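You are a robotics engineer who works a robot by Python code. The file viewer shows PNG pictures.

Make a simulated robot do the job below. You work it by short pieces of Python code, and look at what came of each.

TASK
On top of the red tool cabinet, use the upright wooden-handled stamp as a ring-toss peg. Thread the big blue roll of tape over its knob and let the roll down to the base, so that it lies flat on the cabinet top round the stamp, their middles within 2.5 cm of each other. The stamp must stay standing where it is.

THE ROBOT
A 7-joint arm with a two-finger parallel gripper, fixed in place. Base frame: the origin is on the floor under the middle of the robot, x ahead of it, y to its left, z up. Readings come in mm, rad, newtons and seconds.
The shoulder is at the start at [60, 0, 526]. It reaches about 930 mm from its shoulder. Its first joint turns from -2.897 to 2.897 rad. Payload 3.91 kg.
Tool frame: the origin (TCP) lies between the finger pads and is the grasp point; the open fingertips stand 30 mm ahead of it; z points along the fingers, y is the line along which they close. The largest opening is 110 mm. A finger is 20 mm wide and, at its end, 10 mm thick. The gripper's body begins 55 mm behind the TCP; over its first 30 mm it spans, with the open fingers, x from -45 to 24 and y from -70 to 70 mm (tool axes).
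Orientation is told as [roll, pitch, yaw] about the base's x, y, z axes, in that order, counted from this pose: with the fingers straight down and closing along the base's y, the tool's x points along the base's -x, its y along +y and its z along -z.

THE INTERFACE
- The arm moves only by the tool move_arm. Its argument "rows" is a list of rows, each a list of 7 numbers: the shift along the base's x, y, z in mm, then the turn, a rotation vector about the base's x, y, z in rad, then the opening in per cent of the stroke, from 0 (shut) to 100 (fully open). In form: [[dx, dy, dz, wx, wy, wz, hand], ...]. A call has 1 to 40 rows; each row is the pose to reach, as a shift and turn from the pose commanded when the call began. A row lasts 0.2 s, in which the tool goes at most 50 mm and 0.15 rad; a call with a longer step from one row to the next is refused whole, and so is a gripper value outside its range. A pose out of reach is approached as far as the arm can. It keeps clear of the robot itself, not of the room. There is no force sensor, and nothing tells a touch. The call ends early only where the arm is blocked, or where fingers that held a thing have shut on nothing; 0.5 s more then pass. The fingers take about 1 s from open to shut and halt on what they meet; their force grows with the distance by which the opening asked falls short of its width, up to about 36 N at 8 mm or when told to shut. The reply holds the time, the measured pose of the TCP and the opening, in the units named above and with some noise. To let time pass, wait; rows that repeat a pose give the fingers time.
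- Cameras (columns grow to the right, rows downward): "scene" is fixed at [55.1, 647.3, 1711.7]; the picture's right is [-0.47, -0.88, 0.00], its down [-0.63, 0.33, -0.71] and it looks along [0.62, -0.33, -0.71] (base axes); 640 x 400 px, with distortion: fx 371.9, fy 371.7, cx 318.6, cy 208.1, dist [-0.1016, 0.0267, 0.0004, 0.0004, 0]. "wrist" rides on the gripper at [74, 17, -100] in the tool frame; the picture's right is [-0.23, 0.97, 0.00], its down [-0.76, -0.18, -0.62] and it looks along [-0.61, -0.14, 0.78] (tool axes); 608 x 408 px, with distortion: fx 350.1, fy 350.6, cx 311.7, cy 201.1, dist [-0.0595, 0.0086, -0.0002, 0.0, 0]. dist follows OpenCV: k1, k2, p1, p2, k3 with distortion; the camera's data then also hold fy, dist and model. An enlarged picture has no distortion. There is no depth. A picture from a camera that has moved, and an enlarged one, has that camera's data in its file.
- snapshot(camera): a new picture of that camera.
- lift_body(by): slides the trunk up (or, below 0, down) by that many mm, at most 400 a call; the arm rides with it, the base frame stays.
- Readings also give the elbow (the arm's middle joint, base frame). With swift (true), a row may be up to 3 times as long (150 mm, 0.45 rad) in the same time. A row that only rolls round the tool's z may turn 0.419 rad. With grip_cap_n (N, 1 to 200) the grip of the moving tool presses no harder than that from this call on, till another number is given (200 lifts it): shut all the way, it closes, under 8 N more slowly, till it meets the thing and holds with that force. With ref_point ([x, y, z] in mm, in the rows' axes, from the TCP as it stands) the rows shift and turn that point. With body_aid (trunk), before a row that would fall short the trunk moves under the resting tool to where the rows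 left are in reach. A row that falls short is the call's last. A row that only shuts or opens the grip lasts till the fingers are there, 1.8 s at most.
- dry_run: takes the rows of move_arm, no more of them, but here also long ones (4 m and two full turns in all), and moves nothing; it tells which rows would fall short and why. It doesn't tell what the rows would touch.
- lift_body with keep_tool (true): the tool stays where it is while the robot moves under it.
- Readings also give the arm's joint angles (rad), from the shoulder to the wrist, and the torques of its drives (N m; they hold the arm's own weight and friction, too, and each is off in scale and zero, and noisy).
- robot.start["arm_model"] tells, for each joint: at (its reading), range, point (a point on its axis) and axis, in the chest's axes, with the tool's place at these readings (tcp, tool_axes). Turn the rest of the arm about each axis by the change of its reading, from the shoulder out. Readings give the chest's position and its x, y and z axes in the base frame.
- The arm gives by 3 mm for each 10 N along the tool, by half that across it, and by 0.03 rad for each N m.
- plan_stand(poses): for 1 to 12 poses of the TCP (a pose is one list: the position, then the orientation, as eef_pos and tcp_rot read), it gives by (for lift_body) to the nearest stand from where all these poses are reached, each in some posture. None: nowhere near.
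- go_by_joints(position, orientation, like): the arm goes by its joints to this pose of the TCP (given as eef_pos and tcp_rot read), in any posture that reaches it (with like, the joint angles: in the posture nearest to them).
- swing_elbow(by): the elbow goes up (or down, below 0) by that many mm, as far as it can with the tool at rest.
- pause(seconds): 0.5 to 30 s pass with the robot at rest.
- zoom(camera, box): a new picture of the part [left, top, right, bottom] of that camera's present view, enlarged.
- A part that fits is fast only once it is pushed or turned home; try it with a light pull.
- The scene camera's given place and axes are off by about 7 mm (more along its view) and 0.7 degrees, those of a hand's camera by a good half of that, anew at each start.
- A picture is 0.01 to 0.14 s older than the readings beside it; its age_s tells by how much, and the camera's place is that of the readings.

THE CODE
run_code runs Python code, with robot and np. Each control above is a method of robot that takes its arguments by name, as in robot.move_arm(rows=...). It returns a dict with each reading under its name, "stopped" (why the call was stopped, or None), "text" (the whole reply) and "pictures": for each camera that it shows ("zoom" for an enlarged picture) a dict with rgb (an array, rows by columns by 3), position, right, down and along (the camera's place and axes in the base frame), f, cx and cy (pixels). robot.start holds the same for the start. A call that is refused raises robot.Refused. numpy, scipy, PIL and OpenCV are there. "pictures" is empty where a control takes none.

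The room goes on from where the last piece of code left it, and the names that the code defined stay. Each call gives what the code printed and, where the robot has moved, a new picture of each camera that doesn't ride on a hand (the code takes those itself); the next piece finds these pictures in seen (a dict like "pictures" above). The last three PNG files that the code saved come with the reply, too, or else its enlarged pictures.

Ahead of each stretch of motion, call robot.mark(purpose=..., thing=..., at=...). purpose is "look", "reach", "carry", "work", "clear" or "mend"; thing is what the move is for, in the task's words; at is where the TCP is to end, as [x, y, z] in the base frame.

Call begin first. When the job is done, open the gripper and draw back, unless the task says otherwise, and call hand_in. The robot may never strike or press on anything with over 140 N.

Request:
begin()

```text
The code runs in /workdir/runs/start0.
time_s: 0.0
eef_pos: [330.6, 64.4, 831.3]
tcp_rot: [-0.002, 0.0, 0.0]
width: 110.1
joint angles: [-0.154, -0.213, 0.056, 1.491, 0.012, 1.866, 0.211]
joint torques: [-0.26, -2.97, 0.0, -6.11, -0.01, -0.01, -0.03]
elbow: [16.5, -4.0, 897.2]
trunk travel left (down, up): [-81.0, 109.0]
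chest position: [0.3, -0.4, 526.0]
chest axes: [[1.0, 0.0, -0.0004], [0.0, 1.0, -0.0013], [0.0004, 0.0013, 1.0]]
at 0 s; pictures: scene
```

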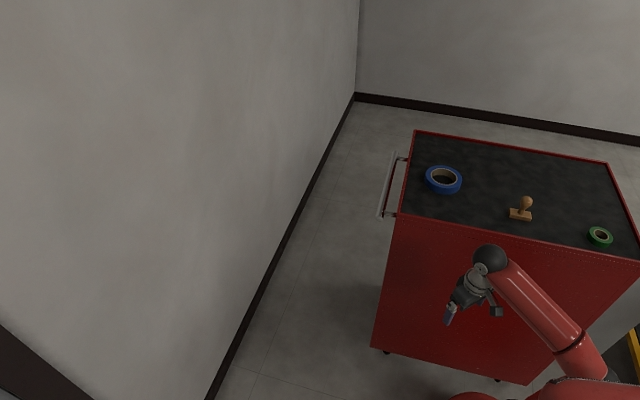

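```python
from PIL import Image
import cv2
print(robot.start.keys())
print(robot.start['arm_model'])
sc=robot.start['pictures']['scene']
print({k:v for k,v in sc.items() if k!='rgb'})
z1=robot.zoom(camera='scene',box=[405,150,485,210]);
z2=robot.zoom(camera='scene',box=[485,180,565,240]);
z3=robot.zoom(camera='scene',box=[370,110,640,290]);
for i,z in enumerate([z1,z2,z3]):
    p=z['pictures']['zoom']; print({k:v for k,v in p.items() if k!='rgb'},p['rgb'].shape)
    Image.fromarray(p['rgb']).save(f'z{i}.png')
```

```text
dict_keys(['stopped', 'text', 'time_s', 'eef_pos', 'tcp_rot', 'width', 'joint angles', 'joint torques', 'elbow', 'trunk travel left (down, up)', 'chest position', 'chest axes', 'pictures', 'arm_model'])
{'at': [-0.15324, -0.21363, 0.05585, 1.48981, 0.01274, 1.86506, 0.21153], 'range': [[-2.86234, 2.86234], [-1.46608, 2.05949], [-2.56563, 2.56563], [0.03491, 2.56563], [-2.86234, 2.86234], [-2.00713, 2.00713], [-3.00197, 3.00197]], 'point': [[59.9, -0.5, -167.3], [59.8, -0.7, 0.2], [36.2, -4.4, 110.0], [17.6, -5.5, 374.2], [110.2, 14.8, 442.7], [330.0, 61.9, 511.0], [330.1, 62.0, 441.0]], 'axis': [[0.0004, 0.0013, -1.0], [-0.1527, 0.9883, 0.0012], [-0.2098, -0.0336, 0.9772], [-0.2064, 0.9784, -0.0107], [0.9356, 0.2006, 0.2906], [-0.21, 0.9777, 0.0014], [0.0003, 0.0015, -1.0]], 'slides': [False, False, False, False, False, False, False], 'tcp': [330.1, 62.2, 306.0], 'tool_axes': [[-1.0, -0.0001, -0.0003], [-0.0001, 1.0, 0.0015], [0.0003, 0.0015, -1.0]]}
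{'position': array([  55.1,  647.3, 1711.7]), 'right': array([-0.468 , -0.8838,  0.    ]), 'down': array([-0.6253,  0.3311, -0.7066]), 'along': array([ 0.6245, -0.3307, -0.7076]), 'f': 371.9, 'cx': 318.6, 'cy': 208.1, 'fy': 371.7, 'dist': array([-0.1016,  0.0267,  0.0004,  0.0004,  0.    ]), 'model': 'radial', 'age_s': 0.032}
{'position': array([  55.1,  647.3, 1711.7]), 'right': array([-0.468 , -0.8838,  0.    ]), 'down': array([-0.6253,  0.3311, -0.7066]), 'along': array([ 0.6245, -0.3307, -0.7076]), 'f': 2402.2, 'cx': -510.0, 'cy': 384.2, 'age_s': 0.032} (397, 640, 3)
{'position': array([  55.1,  647.3, 1711.7]), 'right': array([-0.468 , -0.8838,  0.    ]), 'down': array([-0.6253,  0.3311, -0.7066]), 'along': array([ 0.6245, -0.3307, -0.7076]), 'f': 2352.8, 'cx': -1030.7, 'cy': 186.4, 'age_s': 0.032} (397, 640, 3)
{'position': array([  55.1,  647.3, 1711.7]), 'right': array([-0.468 , -0.8838,  0.    ]), 'down': array([-0.6253,  0.3311, -0.7066]), 'along': array([ 0.6245, -0.3307, -0.7076]), 'f': 761.2, 'cx': -87.0, 'cy': 216.7, 'age_s': 0.032} (397, 640, 3)
at 0 s; pictures: z0.png, z1.png, z2.png
```

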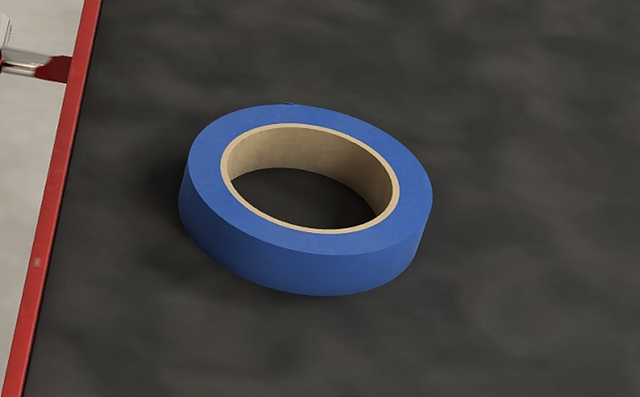

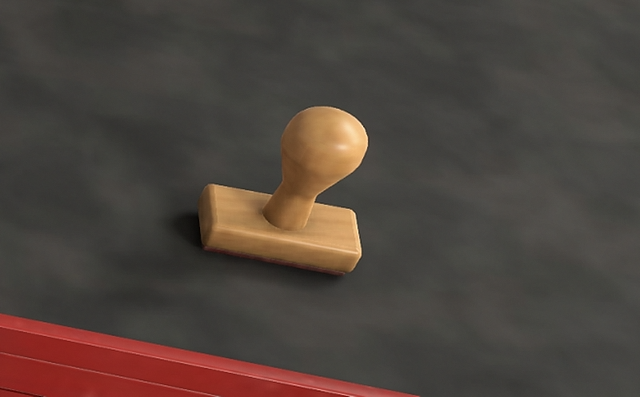

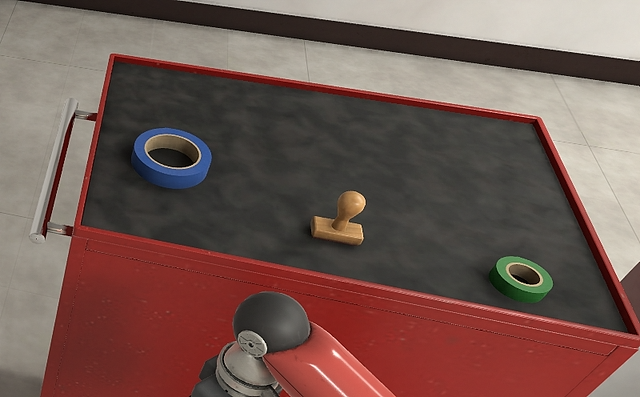

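```python
Z=[z['pictures']['zoom'] for z in (z1,z2,z3)]
w0=robot.snapshot(camera='wrist')['pictures']['wrist']
print({k:v for k,v in w0.items() if k!='rgb'})
Image.fromarray(w0['rgb']).save('w0.png')
z4=robot.zoom(camera='scene',box=[340,190,640,400])['pictures']['zoom']
Image.fromarray(z4['rgb']).save('z4.png')
Image.fromarray(sc['rgb']).resize((1600,1000),Image.LANCZOS).save('s.png')
```

```text
{'position': array([257.6,  82. , 931.8]), 'right': array([2.279e-01, 9.737e-01, 4.000e-04]), 'down': array([ 0.7623, -0.1786,  0.6221]), 'along': array([ 0.6059, -0.1414, -0.7829]), 'f': 350.1, 'cx': 311.7, 'cy': 201.1, 'fy': 350.6, 'dist': array([-0.0595,  0.0086, -0.0002,  0.    ,  0.    ]), 'model': 'radial', 'age_s': 0.041}
at 0 s; pictures: w0.png, z4.png, s.png
```

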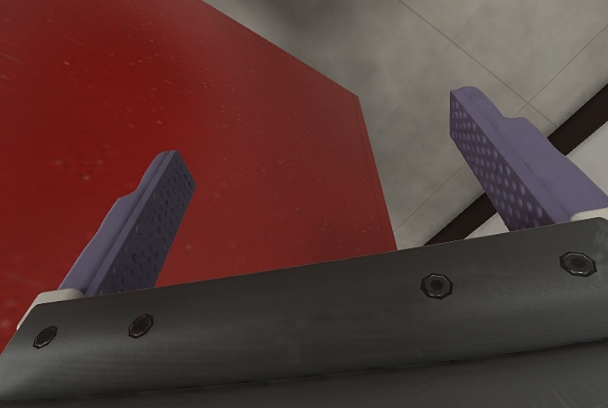

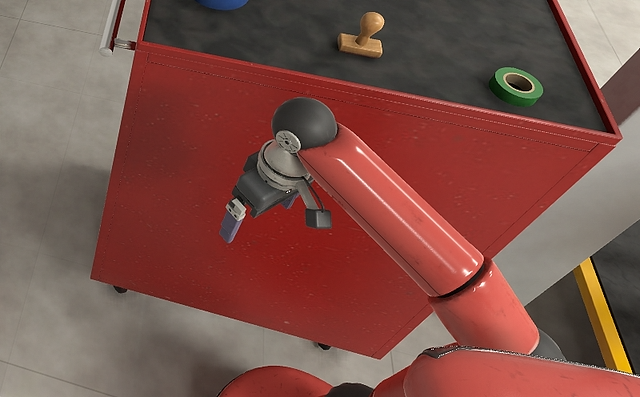

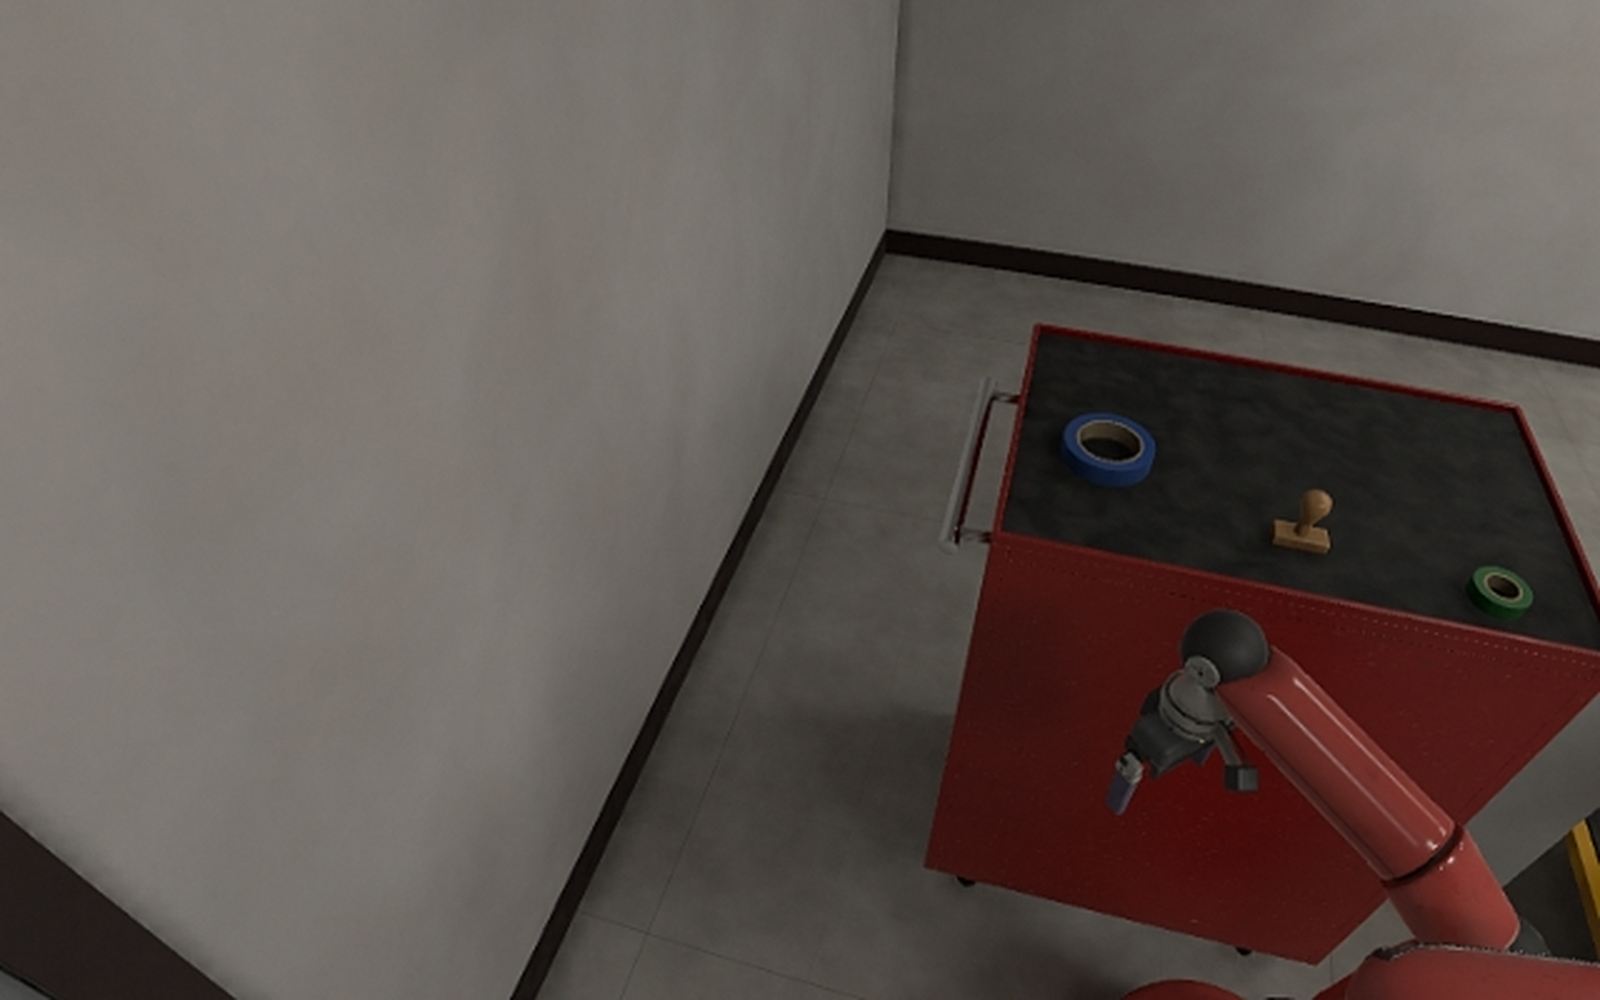

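```python
def ray(p,u,v):
    fy=p.get('fy',p['f'])
    if 'dist' in p and p['dist'] is not None:
        K=np.array([[p['f'],0,p['cx']],[0,fy,p['cy']],[0,0,1.]])
        x,y=cv2.undistortPoints(np.array([[[u,v]]],float),K,np.array(p['dist'],float))[0,0]
    else: x,y=(u-p['cx'])/p['f'],(v-p['cy'])/fy
    d=x*np.array(p['right'])+y*np.array(p['down'])+np.array(p['along'])
    return np.array(p['position'],float),d/np.linalg.norm(d)
def onz(p,u,v,z):
    o,d=ray(p,u,v); return o+d*(z-o[2])/d[2]
def tri(rs):
    A=np.zeros((3,3));b=np.zeros(3)
    for o,d in rs:
        M=np.eye(3)-np.outer(d,d);A+=M;b+=M@o
    x=np.linalg.solve(A,b)
    return x,[np.linalg.norm(np.cross(x-o,d)) for o,d in rs]
def proj(p,X):
    X=np.atleast_2d(X)-np.array(p['position'])
    R=np.array([p['right'],p['down'],p['along']]).T
    c=X@np.linalg.inv(R).T
    x=c[:,0]/c[:,2];y=c[:,1]/c[:,2]
    if 'dist' in p:
        k1,k2,p1,p2,k3=p['dist'];r2=x*x+y*y;s=1+k1*r2+k2*r2*r2
        x,y=x*s+2*p1*x*y+p2*(r2+2*x*x),y*s+p1*(r2+2*y*y)+2*p2*x*y
    return np.c_[x*p['f']+p['cx'],y*p.get('fy',p['f'])+p['cy']]
c,e=tri([ray(w0,358.5,96),ray(z4,90.5,278)]);print(c,e)
for z in [850,900,950,975,1000,1025,1050]:
    print(z,onz(z4,137,42,z).round(),onz(z4,620,137,z).round(),onz(Z[2],111,54,z).round(), 'tape',onz(Z[0],310,178,z+20).round(),np.linalg.norm(onz(Z[0],188,165,z+20)-onz(Z[0],433,196,z+20)).round(),'stamp',onz(Z[1],280,245,z).round())
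print(onz(z4,380,359,c[2]))
```

```text
[578.65633398 118.25837289 149.37607915] [np.float64(6.377096519838673), np.float64(6.377096519838655)]
850 [677.  30. 850.] [ 134. -535.  850.] [1040. -330.  850.] tape [ 730. -212.  870.] 129.0 stamp [ 469. -321.  850.]
900 [641.  66. 900.] [ 130. -467.  900.] [ 983. -273.  900.] tape [ 690. -161.  920.] 121.0 stamp [ 445. -265.  900.]
950 [605. 101. 950.] [ 125. -398.  950.] [ 926. -217.  950.] tape [ 649. -110.  970.] 114.0 stamp [ 421. -209.  950.]
975 [587. 119. 975.] [ 123. -364.  975.] [ 897. -188.  975.] tape [629. -85. 995.] 110.0 stamp [ 409. -180.  975.]
1000 [ 569.  137. 1000.] [ 120. -329. 1000.] [ 869. -160. 1000.] tape [ 609.  -59. 1020.] 106.0 stamp [ 397. -152. 1000.]
1025 [ 551.  155. 1025.] [ 118. -295. 1025.] [ 840. -132. 1025.] tape [ 589.  -34. 1045.] 102.0 stamp [ 385. -124. 1025.]
1050 [ 533.  173. 1050.] [ 116. -261. 1050.] [ 812. -103. 1050.] tape [ 569.   -8. 1070.] 98.0 stamp [ 373.  -96. 1050.]
[ 105.42442946 -356.90341257  149.37607915]
at 0 s; pictures: none, as the robot has not moved
```

```python
za=robot.zoom(camera='scene',box=[418,160,470,200])['pictures']['zoom']
zb=robot.zoom(camera='scene',box=[498,192,546,226])['pictures']['zoom']
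zc=robot.zoom(camera='scene',box=[425,255,525,335])['pictures']['zoom']
def save(p,name,s=2,box=None):
    im=Image.fromarray(p['rgb'] if isinstance(p,dict) else p)
    if box: im=im.crop(box)
    im.resize((int(im.width*s),int(im.height*s)),Image.BICUBIC).save(name)
save(za,'za.png');save(zb,'zb.png');save(zc,'zc.png')
print(za['f'],zb['f'],zc['f'])
```

```text
3616.8 4183.4 1737.8
at 0 s; pictures: za.png, zb.png, zc.png
```

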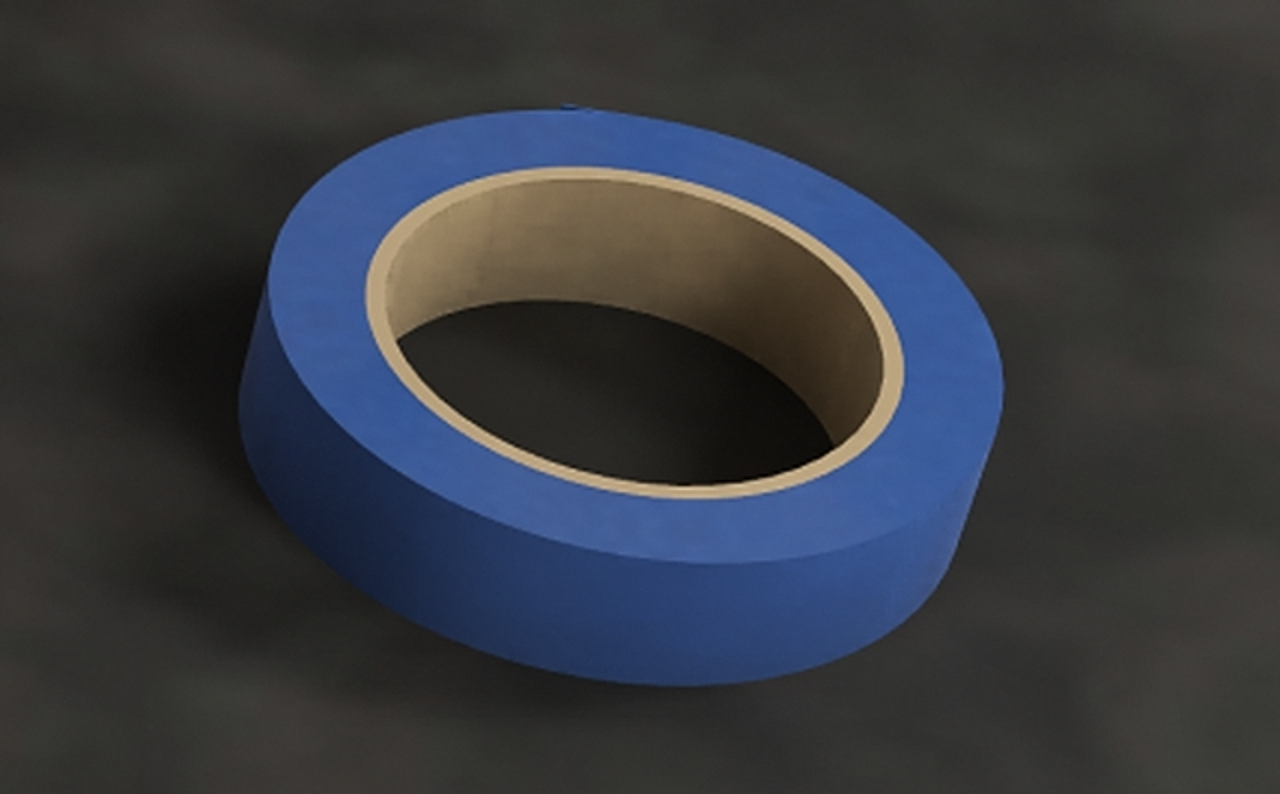

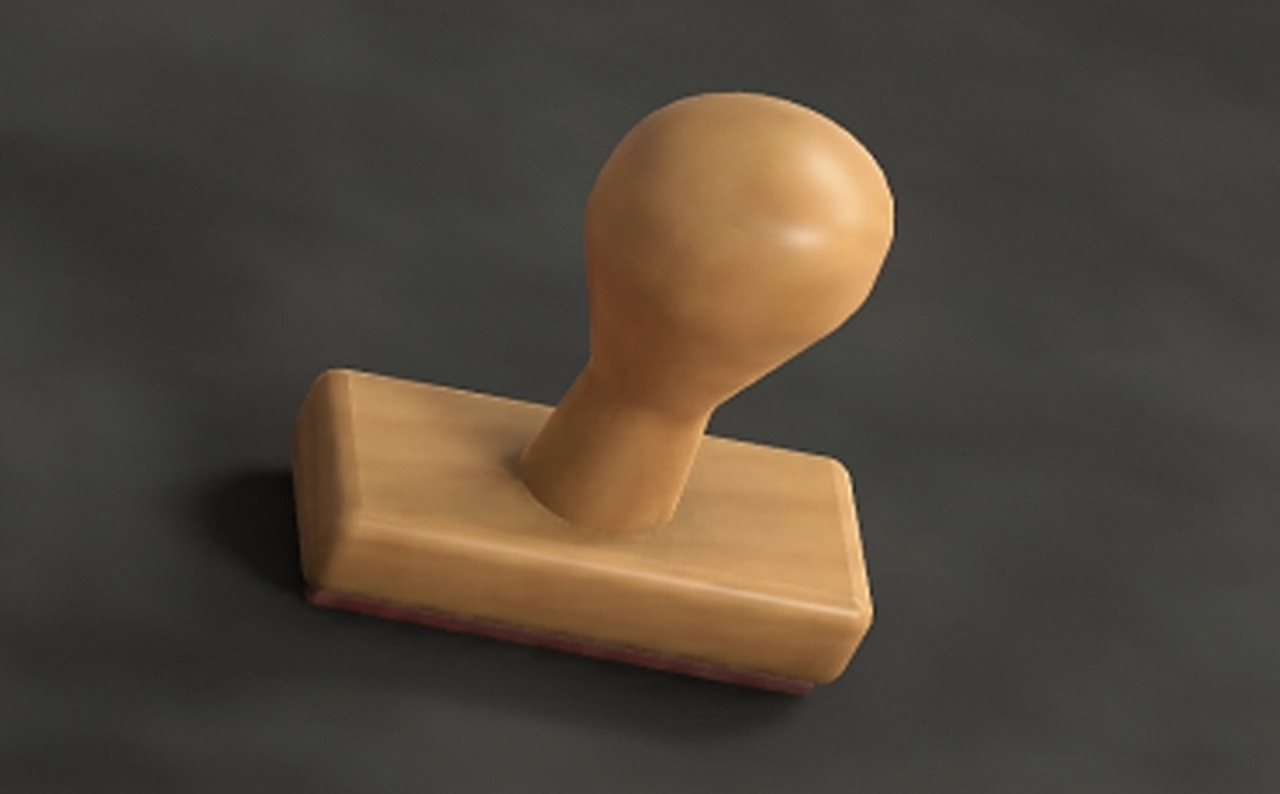

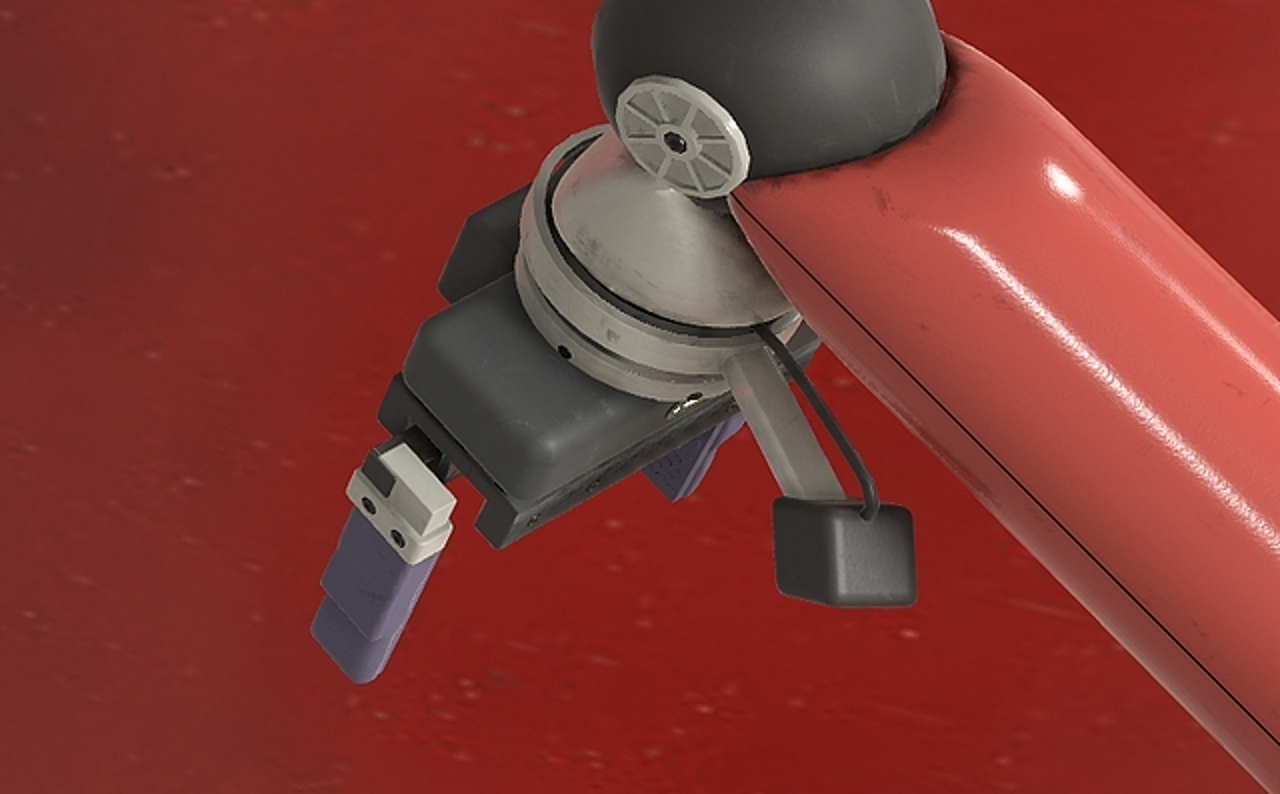

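```python
from scipy.optimize import least_squares
from scipy.spatial.transform import Rotation as Rot, Slerp
def circ(P):
    P=np.array(P)[:,:2];A=np.c_[2*P,np.ones(len(P))];s=np.linalg.lstsq(A,(P**2).sum(1),rcond=None)[0]
    r=np.sqrt(s[2]+s[0]**2+s[1]**2);return s[:2],r,np.std(np.linalg.norm(P-s[:2],axis=1))
h=lambda L:[((u+.5)/2-.5,(v+.5)/2-.5) for u,v in L]
outer=h([(268,280),(310,187),(420,127),(540,109),(700,127),(850,190),(960,285),(1003,385),(950,500),(850,548),(730,563),(560,535),(400,460),(300,365)])
inner=h([(386,295),(430,215),(570,180),(700,198),(820,265),(883,370),(835,447),(690,485),(560,465),(450,405)])
bot=h([(240,420),(290,520),(400,603),(530,662),(690,686),(830,662),(930,595)])
for zt in [965,975,985]:
  for hh in [24,26,28]:
    print(zt,hh,circ([onz(za,u,v,zt+hh) for u,v in outer]),circ([onz(za,u,v,zt+hh) for u,v in inner]),circ([onz(za,u,v,zt) for u,v in bot]))
zt=975
top=[onz(zb,u,v,zt+17) for u,v in h([(335,367),(848,460),(873,618),(348,525)])]
print(np.round(top,1),[np.linalg.norm(top[i]-top[i-1]).round(1) for i in range(4)],np.mean(top,0))
print(onz(zb,310/2,603/2,zt),onz(zb,808/2,695/2,zt))
for hh in [50,55,60,65]: print(onz(zb,740/2,235/2,zt+hh))
print(np.linalg.norm(onz(zb,370,117,zt+60)-sc['position'])*152/zb['f'])
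p0=np.array(robot.start['eef_pos'])
print(proj(zc,[p0+[10,65,-30],p0+[-10,65,-30],p0+[-10,55,-30],p0+[-10,-55,-30]])*2)
print(proj(w0,[p0+[10,55,-30],p0+[-10,55,-30],p0+[-10,65,-30],p0+[-10,-55,-30],p0+[10,-55,-30]]))
```

```text
965 24 (array([635.26103555, -91.52556924]), np.float64(54.342544853248306), np.float64(0.6683172736783847)) (array([635.2440474 , -90.80300523]), np.float64(36.8654481733652), np.float64(0.3522390152351608)) (array([635.48139845, -92.2368641 ]), np.float64(55.47042020396988), np.float64(0.47413950959824275))
965 26 (array([633.65549788, -89.48094334]), np.float64(54.19215729311786), np.float64(0.6664677724364573)) (array([633.63855675, -88.76037895]), np.float64(36.76342673107258), np.float64(0.3512642289747903)) (array([635.48139845, -92.2368641 ]), np.float64(55.47042020396988), np.float64(0.47413950959824275))
965 28 (array([632.04996022, -87.43631744]), np.float64(54.041769732986864), np.float64(0.6646182711945396)) (array([632.03306609, -86.71775267]), np.float64(36.661405288778816), np.float64(0.35028944271439605)) (array([635.48139845, -92.2368641 ]), np.float64(55.47042020396988), np.float64(0.47413950959824275))
975 24 (array([627.23334722, -81.30243974]), np.float64(53.590607052599324), np.float64(0.6590697674686873)) (array([627.21659413, -80.58987384]), np.float64(36.35534096189463), np.float64(0.34736508393333126)) (array([627.70878028, -82.33279467]), np.float64(54.72754595460655), np.float64(0.4677897103528795))
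975 26 (array([625.62780955, -79.25781384]), np.float64(53.440219492471115), np.float64(0.6572202662266915)) (array([625.61110348, -78.54724756]), np.float64(36.25331951959726), np.float64(0.34639029767299756)) (array([627.70878028, -82.33279467]), np.float64(54.72754595460655), np.float64(0.4677897103528795))
975 28 (array([624.02227189, -77.21318794]), np.float64(53.28983193234153), np.float64(0.6553707649846994)) (array([624.00561283, -76.50462129]), np.float64(36.15129807730259), np.float64(0.34541551141263926)) (array([627.70878028, -82.33279467]), np.float64(54.72754595460655), np.float64(0.4677897103528795))
985 24 (array([619.20565889, -71.07931023]), np.float64(52.83866925194337), np.float64(0.6498222612585858)) (array([619.18914087, -70.37674245]), np.float64(35.84523375042084), np.float64(0.342491152631692)) (array([619.93616212, -72.42872524]), np.float64(53.984671705281194), np.float64(0.46143991110712096))
985 26 (array([617.60012122, -69.03468433]), np.float64(52.688281691815696), np.float64(0.6479727600165599)) (array([617.58365022, -68.33411618]), np.float64(35.74321230812305), np.float64(0.3415163663713849)) (array([619.93616212, -72.42872524]), np.float64(53.984671705281194), np.float64(0.46143991110712096))
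985 28 (array([615.99458356, -66.99005843]), np.float64(52.53789413169027), np.float64(0.6461232587744599)) (array([615.97815956, -66.2914899 ]), np.float64(35.64119086582561), np.float64(0.34054158011109215)) (array([619.93616212, -72.42872524]), np.float64(53.984671705281194), np.float64(0.46143991110712096))
[[ 440.5 -164.6  992. ]
 [ 400.4 -206.5  992. ]
 [ 381.  -187.3  992. ]
 [ 420.8 -144.7  992. ]] [np.float64(28.0), np.float64(58.1), np.float64(27.3), np.float64(58.4)] [ 410.68002251 -175.77475615  992.        ]
[ 422.24457757 -148.81108332  975.        ] [ 383.52300345 -189.50269102  975.        ]
[ 416.02292341 -187.15015786 1025.        ]
[ 413.39497144 -181.07435942 1030.        ]
[ 410.76701947 -174.99856098 1035.        ]
[ 408.1390675  -168.92276254 1040.        ]
40.799580445362686
[[266.42086445 583.30560784]
 [313.99743251 640.66507937]
 [341.22727642 625.33660781]
 [629.11331372 463.27717955]]
[[441.90007567 143.02821559]
 [441.45683428  98.96125773]
 [467.36910711  93.6897829 ]
 [181.80176615 154.49045772]
 [200.83378141 190.47548469]]
at 0 s; pictures: none, as the robot has not moved
```

```python
am=robot.start['arm_model']
q0=np.array(am['at']);PT=np.array(am['point']);AX=np.array(am['axis']);AX/=np.linalg.norm(AX,axis=1)[:,None];RG=np.array(am['range'])
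def fk(q,ch=(0,0,635)):
    R=np.eye(3);t=np.zeros(3);pts=[]
    for i in range(7):
        pts.append(R@PT[i]+t)
        Ri=Rot.from_rotvec(AX[i]*(q[i]-q0[i])).as_matrix()
        t=t+R@(PT[i]-Ri@PT[i]);R=R@Ri
    return R@np.array(am['tcp'])+t+ch,R@np.array(am['tool_axes']).T,np.array(pts)+ch
def ori(psi,t,up=True):
    psi,t=np.radians([psi,t])
    z=np.array([np.sin(t)*np.cos(psi),np.sin(t)*np.sin(psi),-np.cos(t)])
    x=np.array([np.cos(t)*np.cos(psi),np.cos(t)*np.sin(psi),np.sin(t)])*(1 if up else -1)
    return np.c_[x,np.cross(z,x),z]
R0=np.diag([-1.,1,-1])
def rpy(R): return Rot.from_matrix(R@R0.T).as_euler('xyz')
def Rof(r): return Rot.from_euler('xyz',r).as_matrix()@R0
def ik(p,R,qs,ch=(0,0,635),q3=0):
    def f(q):
        a,b,_=fk(q,ch);return np.r_[a-p,300*Rot.from_matrix(b@R.T).as_rotvec(),5*(q[2]-q3)]
    s=least_squares(f,np.clip(qs,RG[:,0]+1e-3,RG[:,1]-1e-3),bounds=(RG[:,0],RG[:,1]));return s.x,np.linalg.norm(s.fun[:6])
E0=np.array([585,120.]);E1=np.array([122,-360.]);ZR=990
def clear(q,ch=(0,0,635)):
    u=(E0-E1)/np.linalg.norm(E0-E1);n=np.array([u[1],-u[0]])
    _,_,P=fk(q,ch);out=[]
    for a,b in [(P[1],P[3]),(P[3],P[5]),(P[4],P[5])]:
        S=a+(b-a)*np.linspace(0,1,30)[:,None]
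        dn=np.maximum(-(S[:,:2]-E0)@n,0);dz=np.maximum(S[:,2]-ZR,0)
        out.append(np.hypot(dn,dz).min().round())
    return out
C=np.array([628,-82,1000.]);S=np.array([411,-176,1000.])
for t in [35,45,55]:
  for psi in [-30,-10,10,25,46]:
    R=ori(psi,t);p=C-45*R[:,1]
    best=min([ik(p,R,[.2,.4,0,.8,0,1.2,s]) for s in (-2.5,2.5)],key=lambda x:x[1])
    q,e=best;print(t,psi,q.round(2),round(e,1),clear(q))
  for dz in [0,100]:
    R=ori(46,t);p=S-45*R[:,1]+[0,0,dz];q,e=ik(p,R,[.8,.2,0,.8,1,1.5,1.5]);print(' place',t,dz,q.round(2),round(e,1),clear(q))
```

```text
35 -30 [-0.03  0.59  0.    0.31 -0.31  1.69 -2.71] 0.0 [np.float64(127.0), np.float64(65.0), np.float64(83.0)]
35 -10 [ 0.08  0.39  0.08  0.68 -0.13  1.47 -3.  ] 0.0 [np.float64(160.0), np.float64(95.0), np.float64(113.0)]
35 10 [ 0.13  0.33 -0.    0.77  0.17  1.45  2.87] 0.0 [np.float64(168.0), np.float64(96.0), np.float64(115.0)]
35 25 [0.2  0.35 0.   0.75 0.35 1.54 2.59] 0.0 [np.float64(157.0), np.float64(86.0), np.float64(106.0)]
35 46 [0.29 0.46 0.   0.56 0.54 1.77 2.26] 0.0 [np.float64(118.0), np.float64(51.0), np.float64(75.0)]
 place 35 0 [ 0.77 -0.05 -0.    1.26  0.64  1.86  1.78] 0.0 [np.float64(276.0), np.float64(143.0), np.float64(154.0)]
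 place 35 100 [1.55 0.36 1.6  0.69 0.09 2.01 2.36] 9.5 [np.float64(174.0), np.float64(137.0), np.float64(154.0)]
45 -30 [-0.07  0.35  0.    0.82 -0.42  1.3  -2.58] 0.0 [np.float64(184.0), np.float64(106.0), np.float64(120.0)]
45 -10 [ 0.03  0.23  0.    1.   -0.12  1.14 -2.99] 0.0 [np.float64(204.0), np.float64(115.0), np.float64(128.0)]
45 10 [ 0.15  0.19 -0.    1.05  0.25  1.16  2.81] 0.0 [np.float64(206.0), np.float64(109.0), np.float64(123.0)]
45 25 [0.24 0.22 0.   1.01 0.48 1.28 2.48] 0.0 [np.float64(193.0), np.float64(97.0), np.float64(114.0)]
45 46 [0.34 0.33 0.   0.85 0.7  1.57 2.14] 0.0 [np.float64(151.0), np.float64(67.0), np.float64(89.0)]
 place 45 0 [ 0.85 -0.08  0.    1.36  0.82  1.83  1.72] 0.0 [np.float64(285.0), np.float64(130.0), np.float64(139.0)]
 place 45 100 [1.4  0.14 0.73 0.8  0.78 2.01 2.09] 0.8 [np.float64(215.0), np.float64(158.0), np.float64(179.0)]
55 -30 [-0.09  0.23 -0.    1.07 -0.58  1.05 -2.44] 0.0 [np.float64(214.0), np.float64(111.0), np.float64(119.0)]
55 -10 [ 0.02  0.12  0.    1.22 -0.17  0.85 -2.94] 0.0 [np.float64(234.0), np.float64(112.0), np.float64(120.0)]
55 10 [ 0.16  0.09 -0.    1.26  0.36  0.89  2.71] 0.0 [np.float64(235.0), np.float64(104.0), np.float64(114.0)]
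55 25 [0.27 0.12 0.   1.22 0.65 1.08 2.34] 0.0 [np.float64(220.0), np.float64(93.0), np.float64(106.0)]
55 46 [0.39 0.25 0.   1.05 0.87 1.43 2.01] 0.0 [np.float64(174.0), np.float64(67.0), np.float64(86.0)]
 place 55 0 [ 0.92 -0.1  -0.    1.47  0.98  1.81  1.65] 0.0 [np.float64(292.0), np.float64(111.0), np.float64(118.0)]
 place 55 100 [0.92 0.05 0.   0.98 1.08 1.98 1.96] 0.0 [np.float64(239.0), np.float64(159.0), np.float64(176.0)]
at 0 s; pictures: none, as the robot has not moved
```

```python
def corr(p,rv,dp=np.zeros(3)):
    p=dict(p);M=Rot.from_rotvec(rv).as_matrix()
    for k in('right','down','along'):p[k]=M@np.array(p[k])
    p['position']=np.array(p['position'])+dp;return p
# wrist-axis hub and fingertips
_,_,P=fk(np.array(robot.start['joint angles']),(0.3,-0.4,526))
print('hub',[proj(zc,P[5]+AX[5]*d)*2 for d in(30,40,50)])
obs=[(p0+[10,63,-30],(311,632)),(p0+[-10,63,-30],(357,684)),(p0+[-10,55,-30],(376,678)),(p0+[-10,-55,-30],(676,501))]
s=least_squares(lambda x:np.r_[np.concatenate([proj(corr(zc,x[:3],x[3:]),X)[0]-np.array(u)/2 for X,u in obs])/3,x[:3]/0.009,x[3:]/6],np.zeros(6))
print(s.x,s.fun.round(1));xs=s.x
z4c=corr(z4,xs[:3],xs[3:]);zac=corr(za,xs[:3],xs[3:]);zbc=corr(zb,xs[:3],xs[3:])
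obs=[(p0+[10,55,-30],(450,136)),(p0+[-10,55,-30],(450,91)),(p0+[-10,-55,-30],(176,150)),(p0+[10,-55,-30],(195,185))]
s=least_squares(lambda x:np.r_[np.concatenate([proj(corr(w0,x[:3],x[3:]),X)[0]-np.array(u) for X,u in obs])/2,x[:3]/0.006,x[3:]/4],np.zeros(6))
print(s.x,s.fun.round(1));w0c=corr(w0,s.x[:3],s.x[3:])
c,e=tri([ray(w0c,358.5,96),ray(z4c,90.5,278)]);print(c,e)
for z in [950,975,1000]: print(z,onz(z4c,137,42,z).round(),onz(z4c,620,137,z).round(),circ([onz(zac,u,v,z+23) for u,v in outer]),onz(zbc,370,117,z+60))
def onx(p,u,v,x):
    o,d=ray(p,u,v); return o+d*(x-o[0])/d[0]
for u in [(450,91),(470,87),(481,93),(502,118),(526,119),(555,150),(580,170),(607,200)]: print(u,(onx(w0c,*u,p0[0]-10)-p0).round(1))
zw=robot.zoom(camera='wrist',box=[400,70,608,250])['pictures']['zoom'];save(zw,'zw.png')
zw2=robot.zoom(camera='wrist',box=[20,135,228,315])['pictures']['zoom'];save(zw2,'zw2.png')
```

```text
hub [array([[663.46782362,  79.16884059]]), array([[639.66588757, 101.17194938]]), array([[615.59979267, 123.41925326]])]
[ 1.71704205e-03 -1.02659583e-02  3.01160800e-03  4.93945966e+00
 -1.69311994e+00 -3.06785130e-01] [-0.2 -0.8  0.3  0.2  0.7 -0.8 -0.9  1.2  0.2 -1.1  0.3  0.8 -0.3 -0.1]
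[-7.16789578e-04 -1.18273250e-03  1.21593770e-03  5.16134909e+00
 -1.55889973e+00 -4.88000965e+00] [-0.4  0.5 -0.3 -0.5  0.1 -0.6  0.7  0.9 -0.1 -0.2  0.2  1.3 -0.4 -1.2]
[600.45362099 115.60212471 129.46783563] [np.float64(2.366117307186994), np.float64(2.3661173071868618)]
950 [623. 100. 950.] [ 141. -396.  950.] (array([ 666.62339192, -111.16608026]), np.float64(56.085975249731966), np.float64(0.7295188996070977)) [ 439.84282565 -207.4010265  1010.        ]
975 [604. 117. 975.] [ 138. -362.  975.] (array([646.08609824, -85.54379172]), np.float64(54.18705560501785), np.float64(0.7048193599520975)) [ 426.30536343 -176.99697181 1035.        ]
1000 [ 586.  135. 1000.] [ 135. -328. 1000.] (array([625.54880456, -59.92150318]), np.float64(52.28813596030473), np.float64(0.6801198202954384)) [ 412.7679012  -146.59291712 1060.        ]
(450, 91) [-10.   54.9 -29. ]
(470, 87) [-10.   62.2 -29. ]
(481, 93) [-10.   63.7 -22.4]
(502, 118) [-10.   62.7  -2.7]
(526, 119) [-10.   68.4   0.5]
(555, 150) [-10.   67.5  18.3]
(580, 170) [-10.   68.3  27.9]
(607, 200) [-10.   67.5  39.2]
at 0 s; pictures: zw.png, zw2.png
```

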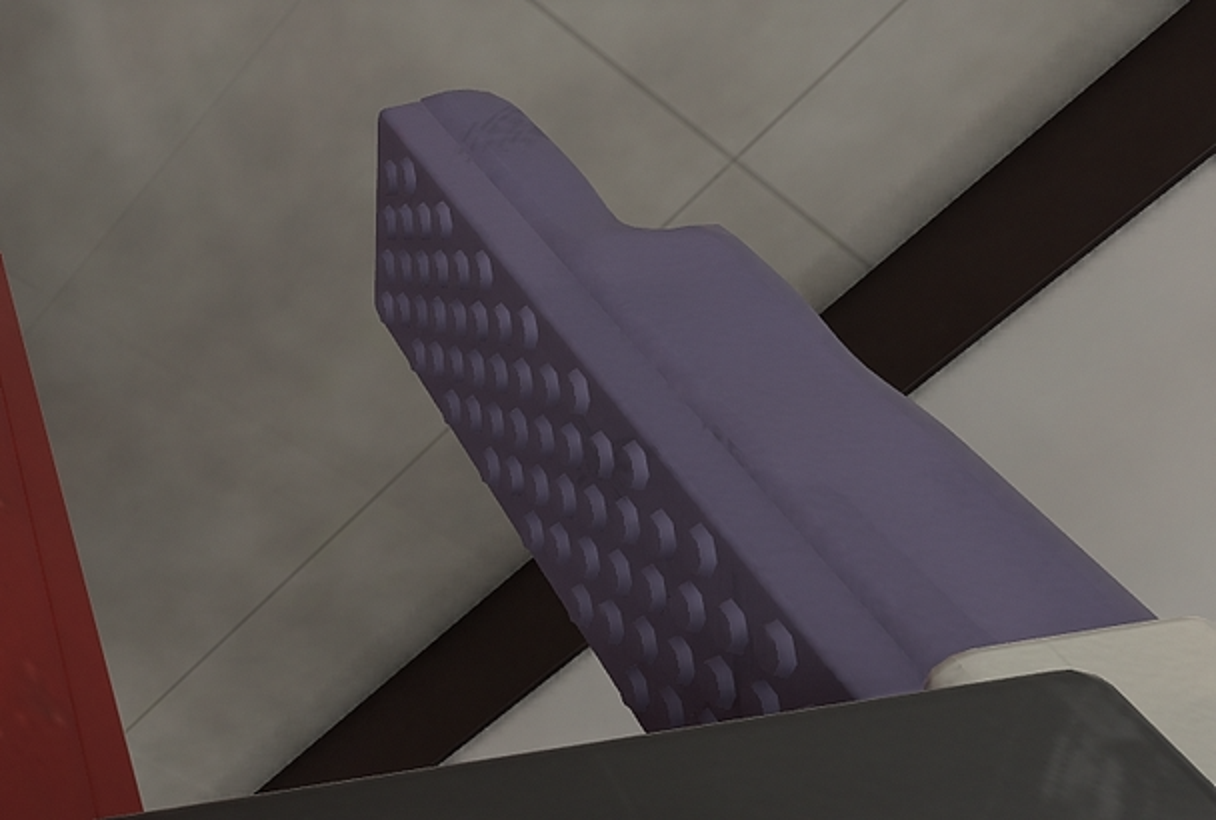

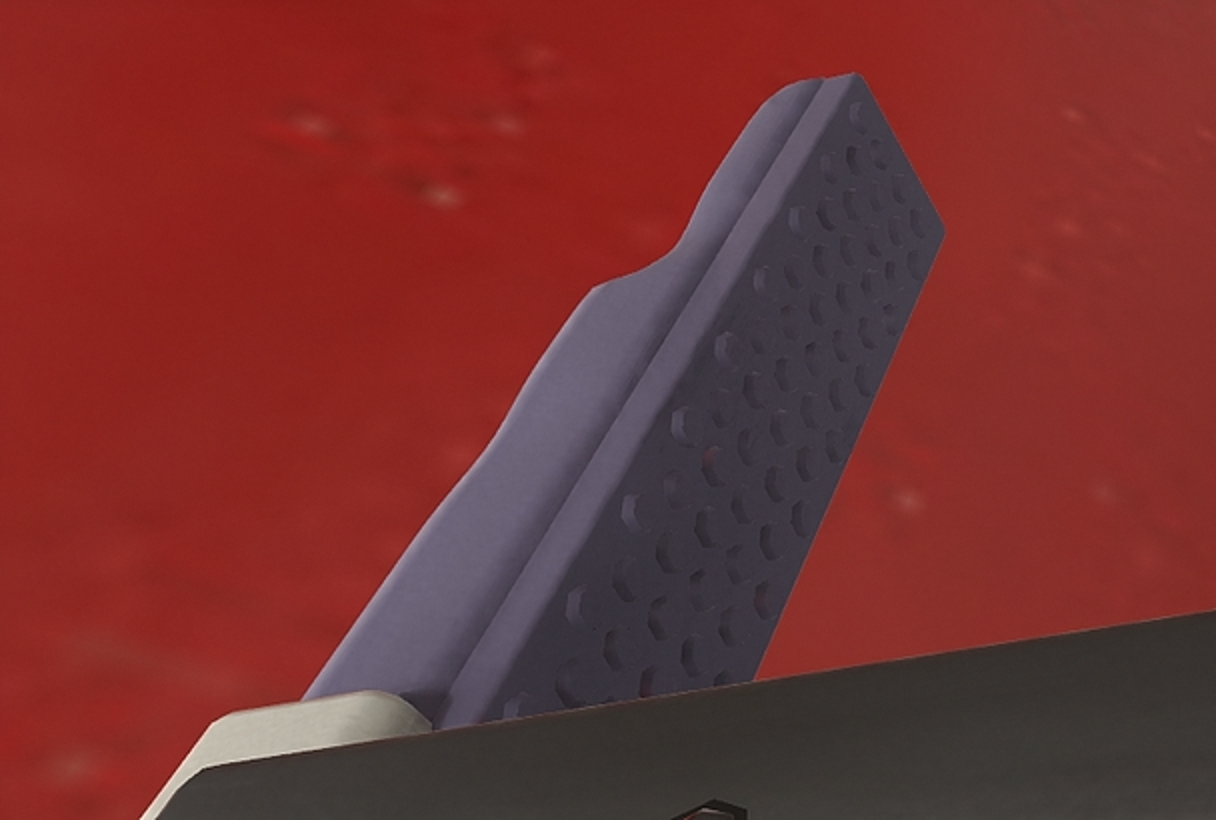

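```python
E0=np.array([600,118.]);E1=np.array([135,-360.])
uE=(E0-E1)/np.linalg.norm(E0-E1);nE=np.array([uE[1],-uE[0]])
Rs=Rof(robot.start['tcp_rot'])
camT=dict(w0);camT.pop('rgb')
camT['position']=Rs.T@(w0['position']-p0)
for k in('right','down','along'):camT[k]=Rs.T@w0[k]
def wcam(p,R):
    c=dict(camT);c['position']=p+R@camT['position']
    for k in('right','down','along'):c[k]=R@camT[k]
    return c
HP=np.array([[x,y,30] for x in(-10,10) for y in(-65,65)]+[[x,y,z] for x in(-45,24) for y in(-70,70) for z in(-55,-120)]+[[95,20,-100]])
def hclear(p,R):
    Q=p+HP@R.T
    return np.hypot(np.maximum(-(Q[:,:2]-E0)@nE,0),np.maximum(Q[:,2]-ZR,0)).min().round()
def bez(Ps,s):
    Ps=[np.array(p,float) for p in Ps]
    while len(Ps)>1: Ps=[a*(1-s)+b*s for a,b in zip(Ps,Ps[1:])]
    return Ps[0]
pa=p0+[0,0,109]
N=22;path=[];q=q0.copy()
for i in range(1,N+1):
    s=i/N
    p=bez([pa,[330,64,1075],[400,20,1115],[535,-80,1098]],s)
    R=Rot.from_rotvec(np.radians(48)*s*np.array([np.sin(np.radians(25)),-np.cos(np.radians(25)),0])).as_matrix()@ori(180-155*s,0)
    q,e=ik(p,R,q);path.append((p,R))
    print(i,p.round(),q.round(2),round(e,1),clear(q),hclear(p,R),proj(wcam(p,R),[[426,-177,1000],[645,-84,1000]]).round().tolist())
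```

```text
1 [331.  64. 958.] [-0.23 -0.21  0.    1.43  0.01  1.88  0.36] 0.0 [np.float64(304.0), np.float64(234.0), np.float64(234.0)] 81.0 [[-2.0, 460.0], [280.0, 508.0]]
2 [332.  63. 975.] [-0.22 -0.2   0.    1.38  0.02  1.9   0.47] 0.0 [np.float64(304.0), np.float64(246.0), np.float64(247.0)] 90.0 [[63.0, 444.0], [325.0, 477.0]]
3 [334.  62. 990.] [-0.21 -0.2   0.    1.32  0.03  1.91  0.59] 0.0 [np.float64(304.0), np.float64(255.0), np.float64(259.0)] 100.0 [[115.0, 431.0], [364.0, 447.0]]
4 [ 337.   60. 1005.] [-0.19 -0.19  0.    1.27  0.04  1.92  0.7 ] 0.0 [np.float64(304.0), np.float64(261.0), np.float64(267.0)] 109.0 [[158.0, 418.0], [399.0, 418.0]]
5 [ 341.   57. 1018.] [-0.17 -0.18  0.    1.21  0.05  1.92  0.81] 0.0 [np.float64(304.0), np.float64(265.0), np.float64(273.0)] 118.0 [[195.0, 407.0], [431.0, 389.0]]
6 [ 346.   54. 1030.] [-0.15 -0.16  0.    1.16  0.07  1.92  0.91] 0.0 [np.float64(304.0), np.float64(267.0), np.float64(277.0)] 123.0 [[227.0, 397.0], [459.0, 361.0]]
7 [ 351.   50. 1041.] [-0.12 -0.15  0.    1.12  0.09  1.92  1.02] 0.0 [np.float64(304.0), np.float64(268.0), np.float64(279.0)] 120.0 [[255.0, 387.0], [483.0, 331.0]]
8 [ 358.   46. 1051.] [-0.09 -0.13  0.    1.07  0.11  1.92  1.12] 0.0 [np.float64(304.0), np.float64(267.0), np.float64(279.0)] 111.0 [[279.0, 378.0], [504.0, 301.0]]
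9 [ 365.   41. 1061.] [-0.06 -0.12  0.    1.03  0.13  1.91  1.23] 0.0 [np.float64(304.0), np.float64(265.0), np.float64(278.0)] 104.0 [[301.0, 370.0], [522.0, 271.0]]
10 [ 373.   36. 1069.] [-0.02 -0.1   0.    0.99  0.16  1.9   1.33] 0.0 [np.float64(304.0), np.float64(262.0), np.float64(276.0)] 99.0 [[320.0, 363.0], [536.0, 240.0]]
11 [ 382.   30. 1076.] [ 0.02 -0.08  0.    0.95  0.19  1.89  1.43] 0.0 [np.float64(299.0), np.float64(258.0), np.float64(273.0)] 96.0 [[337.0, 357.0], [545.0, 209.0]]
12 [ 392.   23. 1082.] [ 0.06 -0.06  0.    0.92  0.22  1.87  1.53] 0.0 [np.float64(294.0), np.float64(253.0), np.float64(268.0)] 96.0 [[352.0, 353.0], [551.0, 178.0]]
13 [ 402.   15. 1088.] [ 0.1  -0.04  0.    0.89  0.25  1.85  1.63] 0.0 [np.float64(288.0), np.float64(247.0), np.float64(263.0)] 98.0 [[365.0, 350.0], [551.0, 148.0]]
14 [ 414.    7. 1092.] [ 0.13 -0.02  0.    0.87  0.29  1.83  1.73] 0.0 [np.float64(281.0), np.float64(239.0), np.float64(256.0)] 101.0 [[377.0, 349.0], [548.0, 121.0]]
15 [ 4.260e+02 -1.000e+00  1.096e+03] [ 0.17 -0.   -0.    0.84  0.32  1.8   1.83] 0.0 [np.float64(274.0), np.float64(231.0), np.float64(248.0)] 99.0 [[388.0, 349.0], [539.0, 95.0]]
16 [ 439.  -10. 1098.] [ 0.21  0.02 -0.    0.82  0.36  1.78  1.92] 0.0 [np.float64(266.0), np.float64(222.0), np.float64(240.0)] 91.0 [[398.0, 353.0], [526.0, 74.0]]
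17 [ 453.  -20. 1100.] [ 0.25  0.05 -0.    0.81  0.4   1.75  2.02] 0.0 [np.float64(257.0), np.float64(212.0), np.float64(230.0)] 84.0 [[408.0, 359.0], [509.0, 56.0]]
18 [ 468.  -31. 1101.] [ 0.28  0.07 -0.    0.79  0.43  1.72  2.12] 0.0 [np.float64(247.0), np.float64(200.0), np.float64(219.0)] 77.0 [[417.0, 368.0], [488.0, 45.0]]
19 [ 483.  -42. 1102.] [ 0.32  0.1  -0.    0.77  0.47  1.68  2.22] 0.0 [np.float64(236.0), np.float64(188.0), np.float64(207.0)] 73.0 [[425.0, 381.0], [464.0, 39.0]]
20 [ 500.  -54. 1101.] [ 0.35  0.14 -0.    0.75  0.51  1.65  2.32] 0.0 [np.float64(224.0), np.float64(174.0), np.float64(194.0)] 72.0 [[433.0, 398.0], [438.0, 39.0]]
21 [ 517.  -67. 1100.] [ 0.37  0.17 -0.    0.72  0.55  1.62  2.41] 0.0 [np.float64(210.0), np.float64(159.0), np.float64(180.0)] 76.0 [[442.0, 420.0], [412.0, 47.0]]
22 [ 535.  -80. 1098.] [ 0.4   0.21 -0.    0.7   0.58  1.59  2.51] 0.0 [np.float64(195.0), np.float64(143.0), np.float64(164.0)] 80.0 [[450.0, 448.0], [386.0, 61.0]]
at 0 s; pictures: none, as the robot has not moved
```

```python
PRE=np.array([558,-70,1090.])
robot.mark(purpose='reach',thing='big blue roll of tape',at=PRE.tolist())
r=robot.lift_body(by=108);print(r['text'])
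cp=np.array(r['eef_pos'],float);cR=R0.copy()
def mkrows(path):
    return [[*(p-cp),*Rot.from_matrix(R@cR.T).as_rotvec(),g] for p,R,g in path]
def tolist(rows): return [[float(v) for v in r] for r in rows]
N=22;path=[]
for i in range(1,N+1):
    s=i/N
    p=bez([cp,[330,64,1075],[420,15,1120],PRE],s)
    R=Rot.from_rotvec(np.radians(48)*s*np.array([np.sin(np.radians(25)),-np.cos(np.radians(25)),0])).as_matrix()@ori(180-155*s,0)
    path.append((p,R,100-62*min(1,s*1.2)))
print(robot.dry_run(rows=tolist(mkrows(path)))['text'])
```

```text
time_s: 1.9
eef_pos: [330.1, 65.1, 939.2]
tcp_rot: [-0.002, 0.002, 0.0]
width: 110.1
joint angles: [-0.148, -0.215, 0.059, 1.491, 0.012, 1.866, 0.211]
joint torques: [-0.05, -2.73, -0.38, -6.45, 0.03, 0.12, -0.08]
elbow: [16.9, -5.4, 1009.5]
trunk travel left (down, up): [-189.0, 1.0]
chest position: [-0.5, 0.3, 634.5]
chest axes: [[1.0, 0.0, -0.0004], [0.0, 1.0, -0.0013], [0.0004, 0.0013, 1.0]]
every row is in reach
at 2 s; pictures: scene
```

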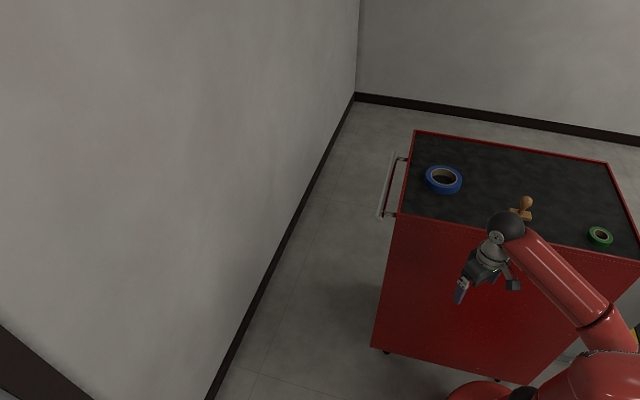

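```python
rA=r
wA=robot.snapshot(camera='wrist')['pictures']['wrist']
zA=robot.zoom(camera='scene',box=[435,230,535,310])['pictures']['zoom']
def go(path,**k):
    global cp,cR
    r=robot.move_arm(rows=tolist(mkrows(path)),**k);print(r['text'],r['stopped'])
    cp,cR=np.array(path[-1][0],float),path[-1][1]
    print('cmd',cp.round(1),rpy(cR).round(3));return r
rB=go(path)
sB=robot.snapshot(camera='wrist');wB=sB['pictures']['wrist'];save(wB,'wB.png');print(sB['text'])
zB=robot.zoom(camera='scene',box=[410,80,640,260])['pictures']['zoom'];save(zB,'zB.png')
```

```text
time_s: 7.2
eef_pos: [559.2, -70.1, 1090.2]
tcp_rot: [0.0, 0.833, -2.704]
width: 43.3
joint angles: [0.283, 0.274, -0.143, 0.627, 0.625, 1.595, 2.527]
joint torques: [-0.09, -8.68, -0.09, -5.44, 0.69, -0.72, -0.06]
elbow: [189.9, -45.4, 982.5]
joints allow a turn about the tool's z of: [0.524, -5.585]
trunk travel left (down, up): [-189.0, 1.0]
chest position: [1.6, -0.4, 634.7]
chest axes: [[1.0, 0.0, -0.0017], [0.0, 1.0, -0.0004], [0.0017, 0.0004, 1.0]] None
cmd [ 558.  -70. 1090.] [ 0.     0.838 -2.705]
taken
at 7 s; pictures: scene, wB.png, zB.png
```

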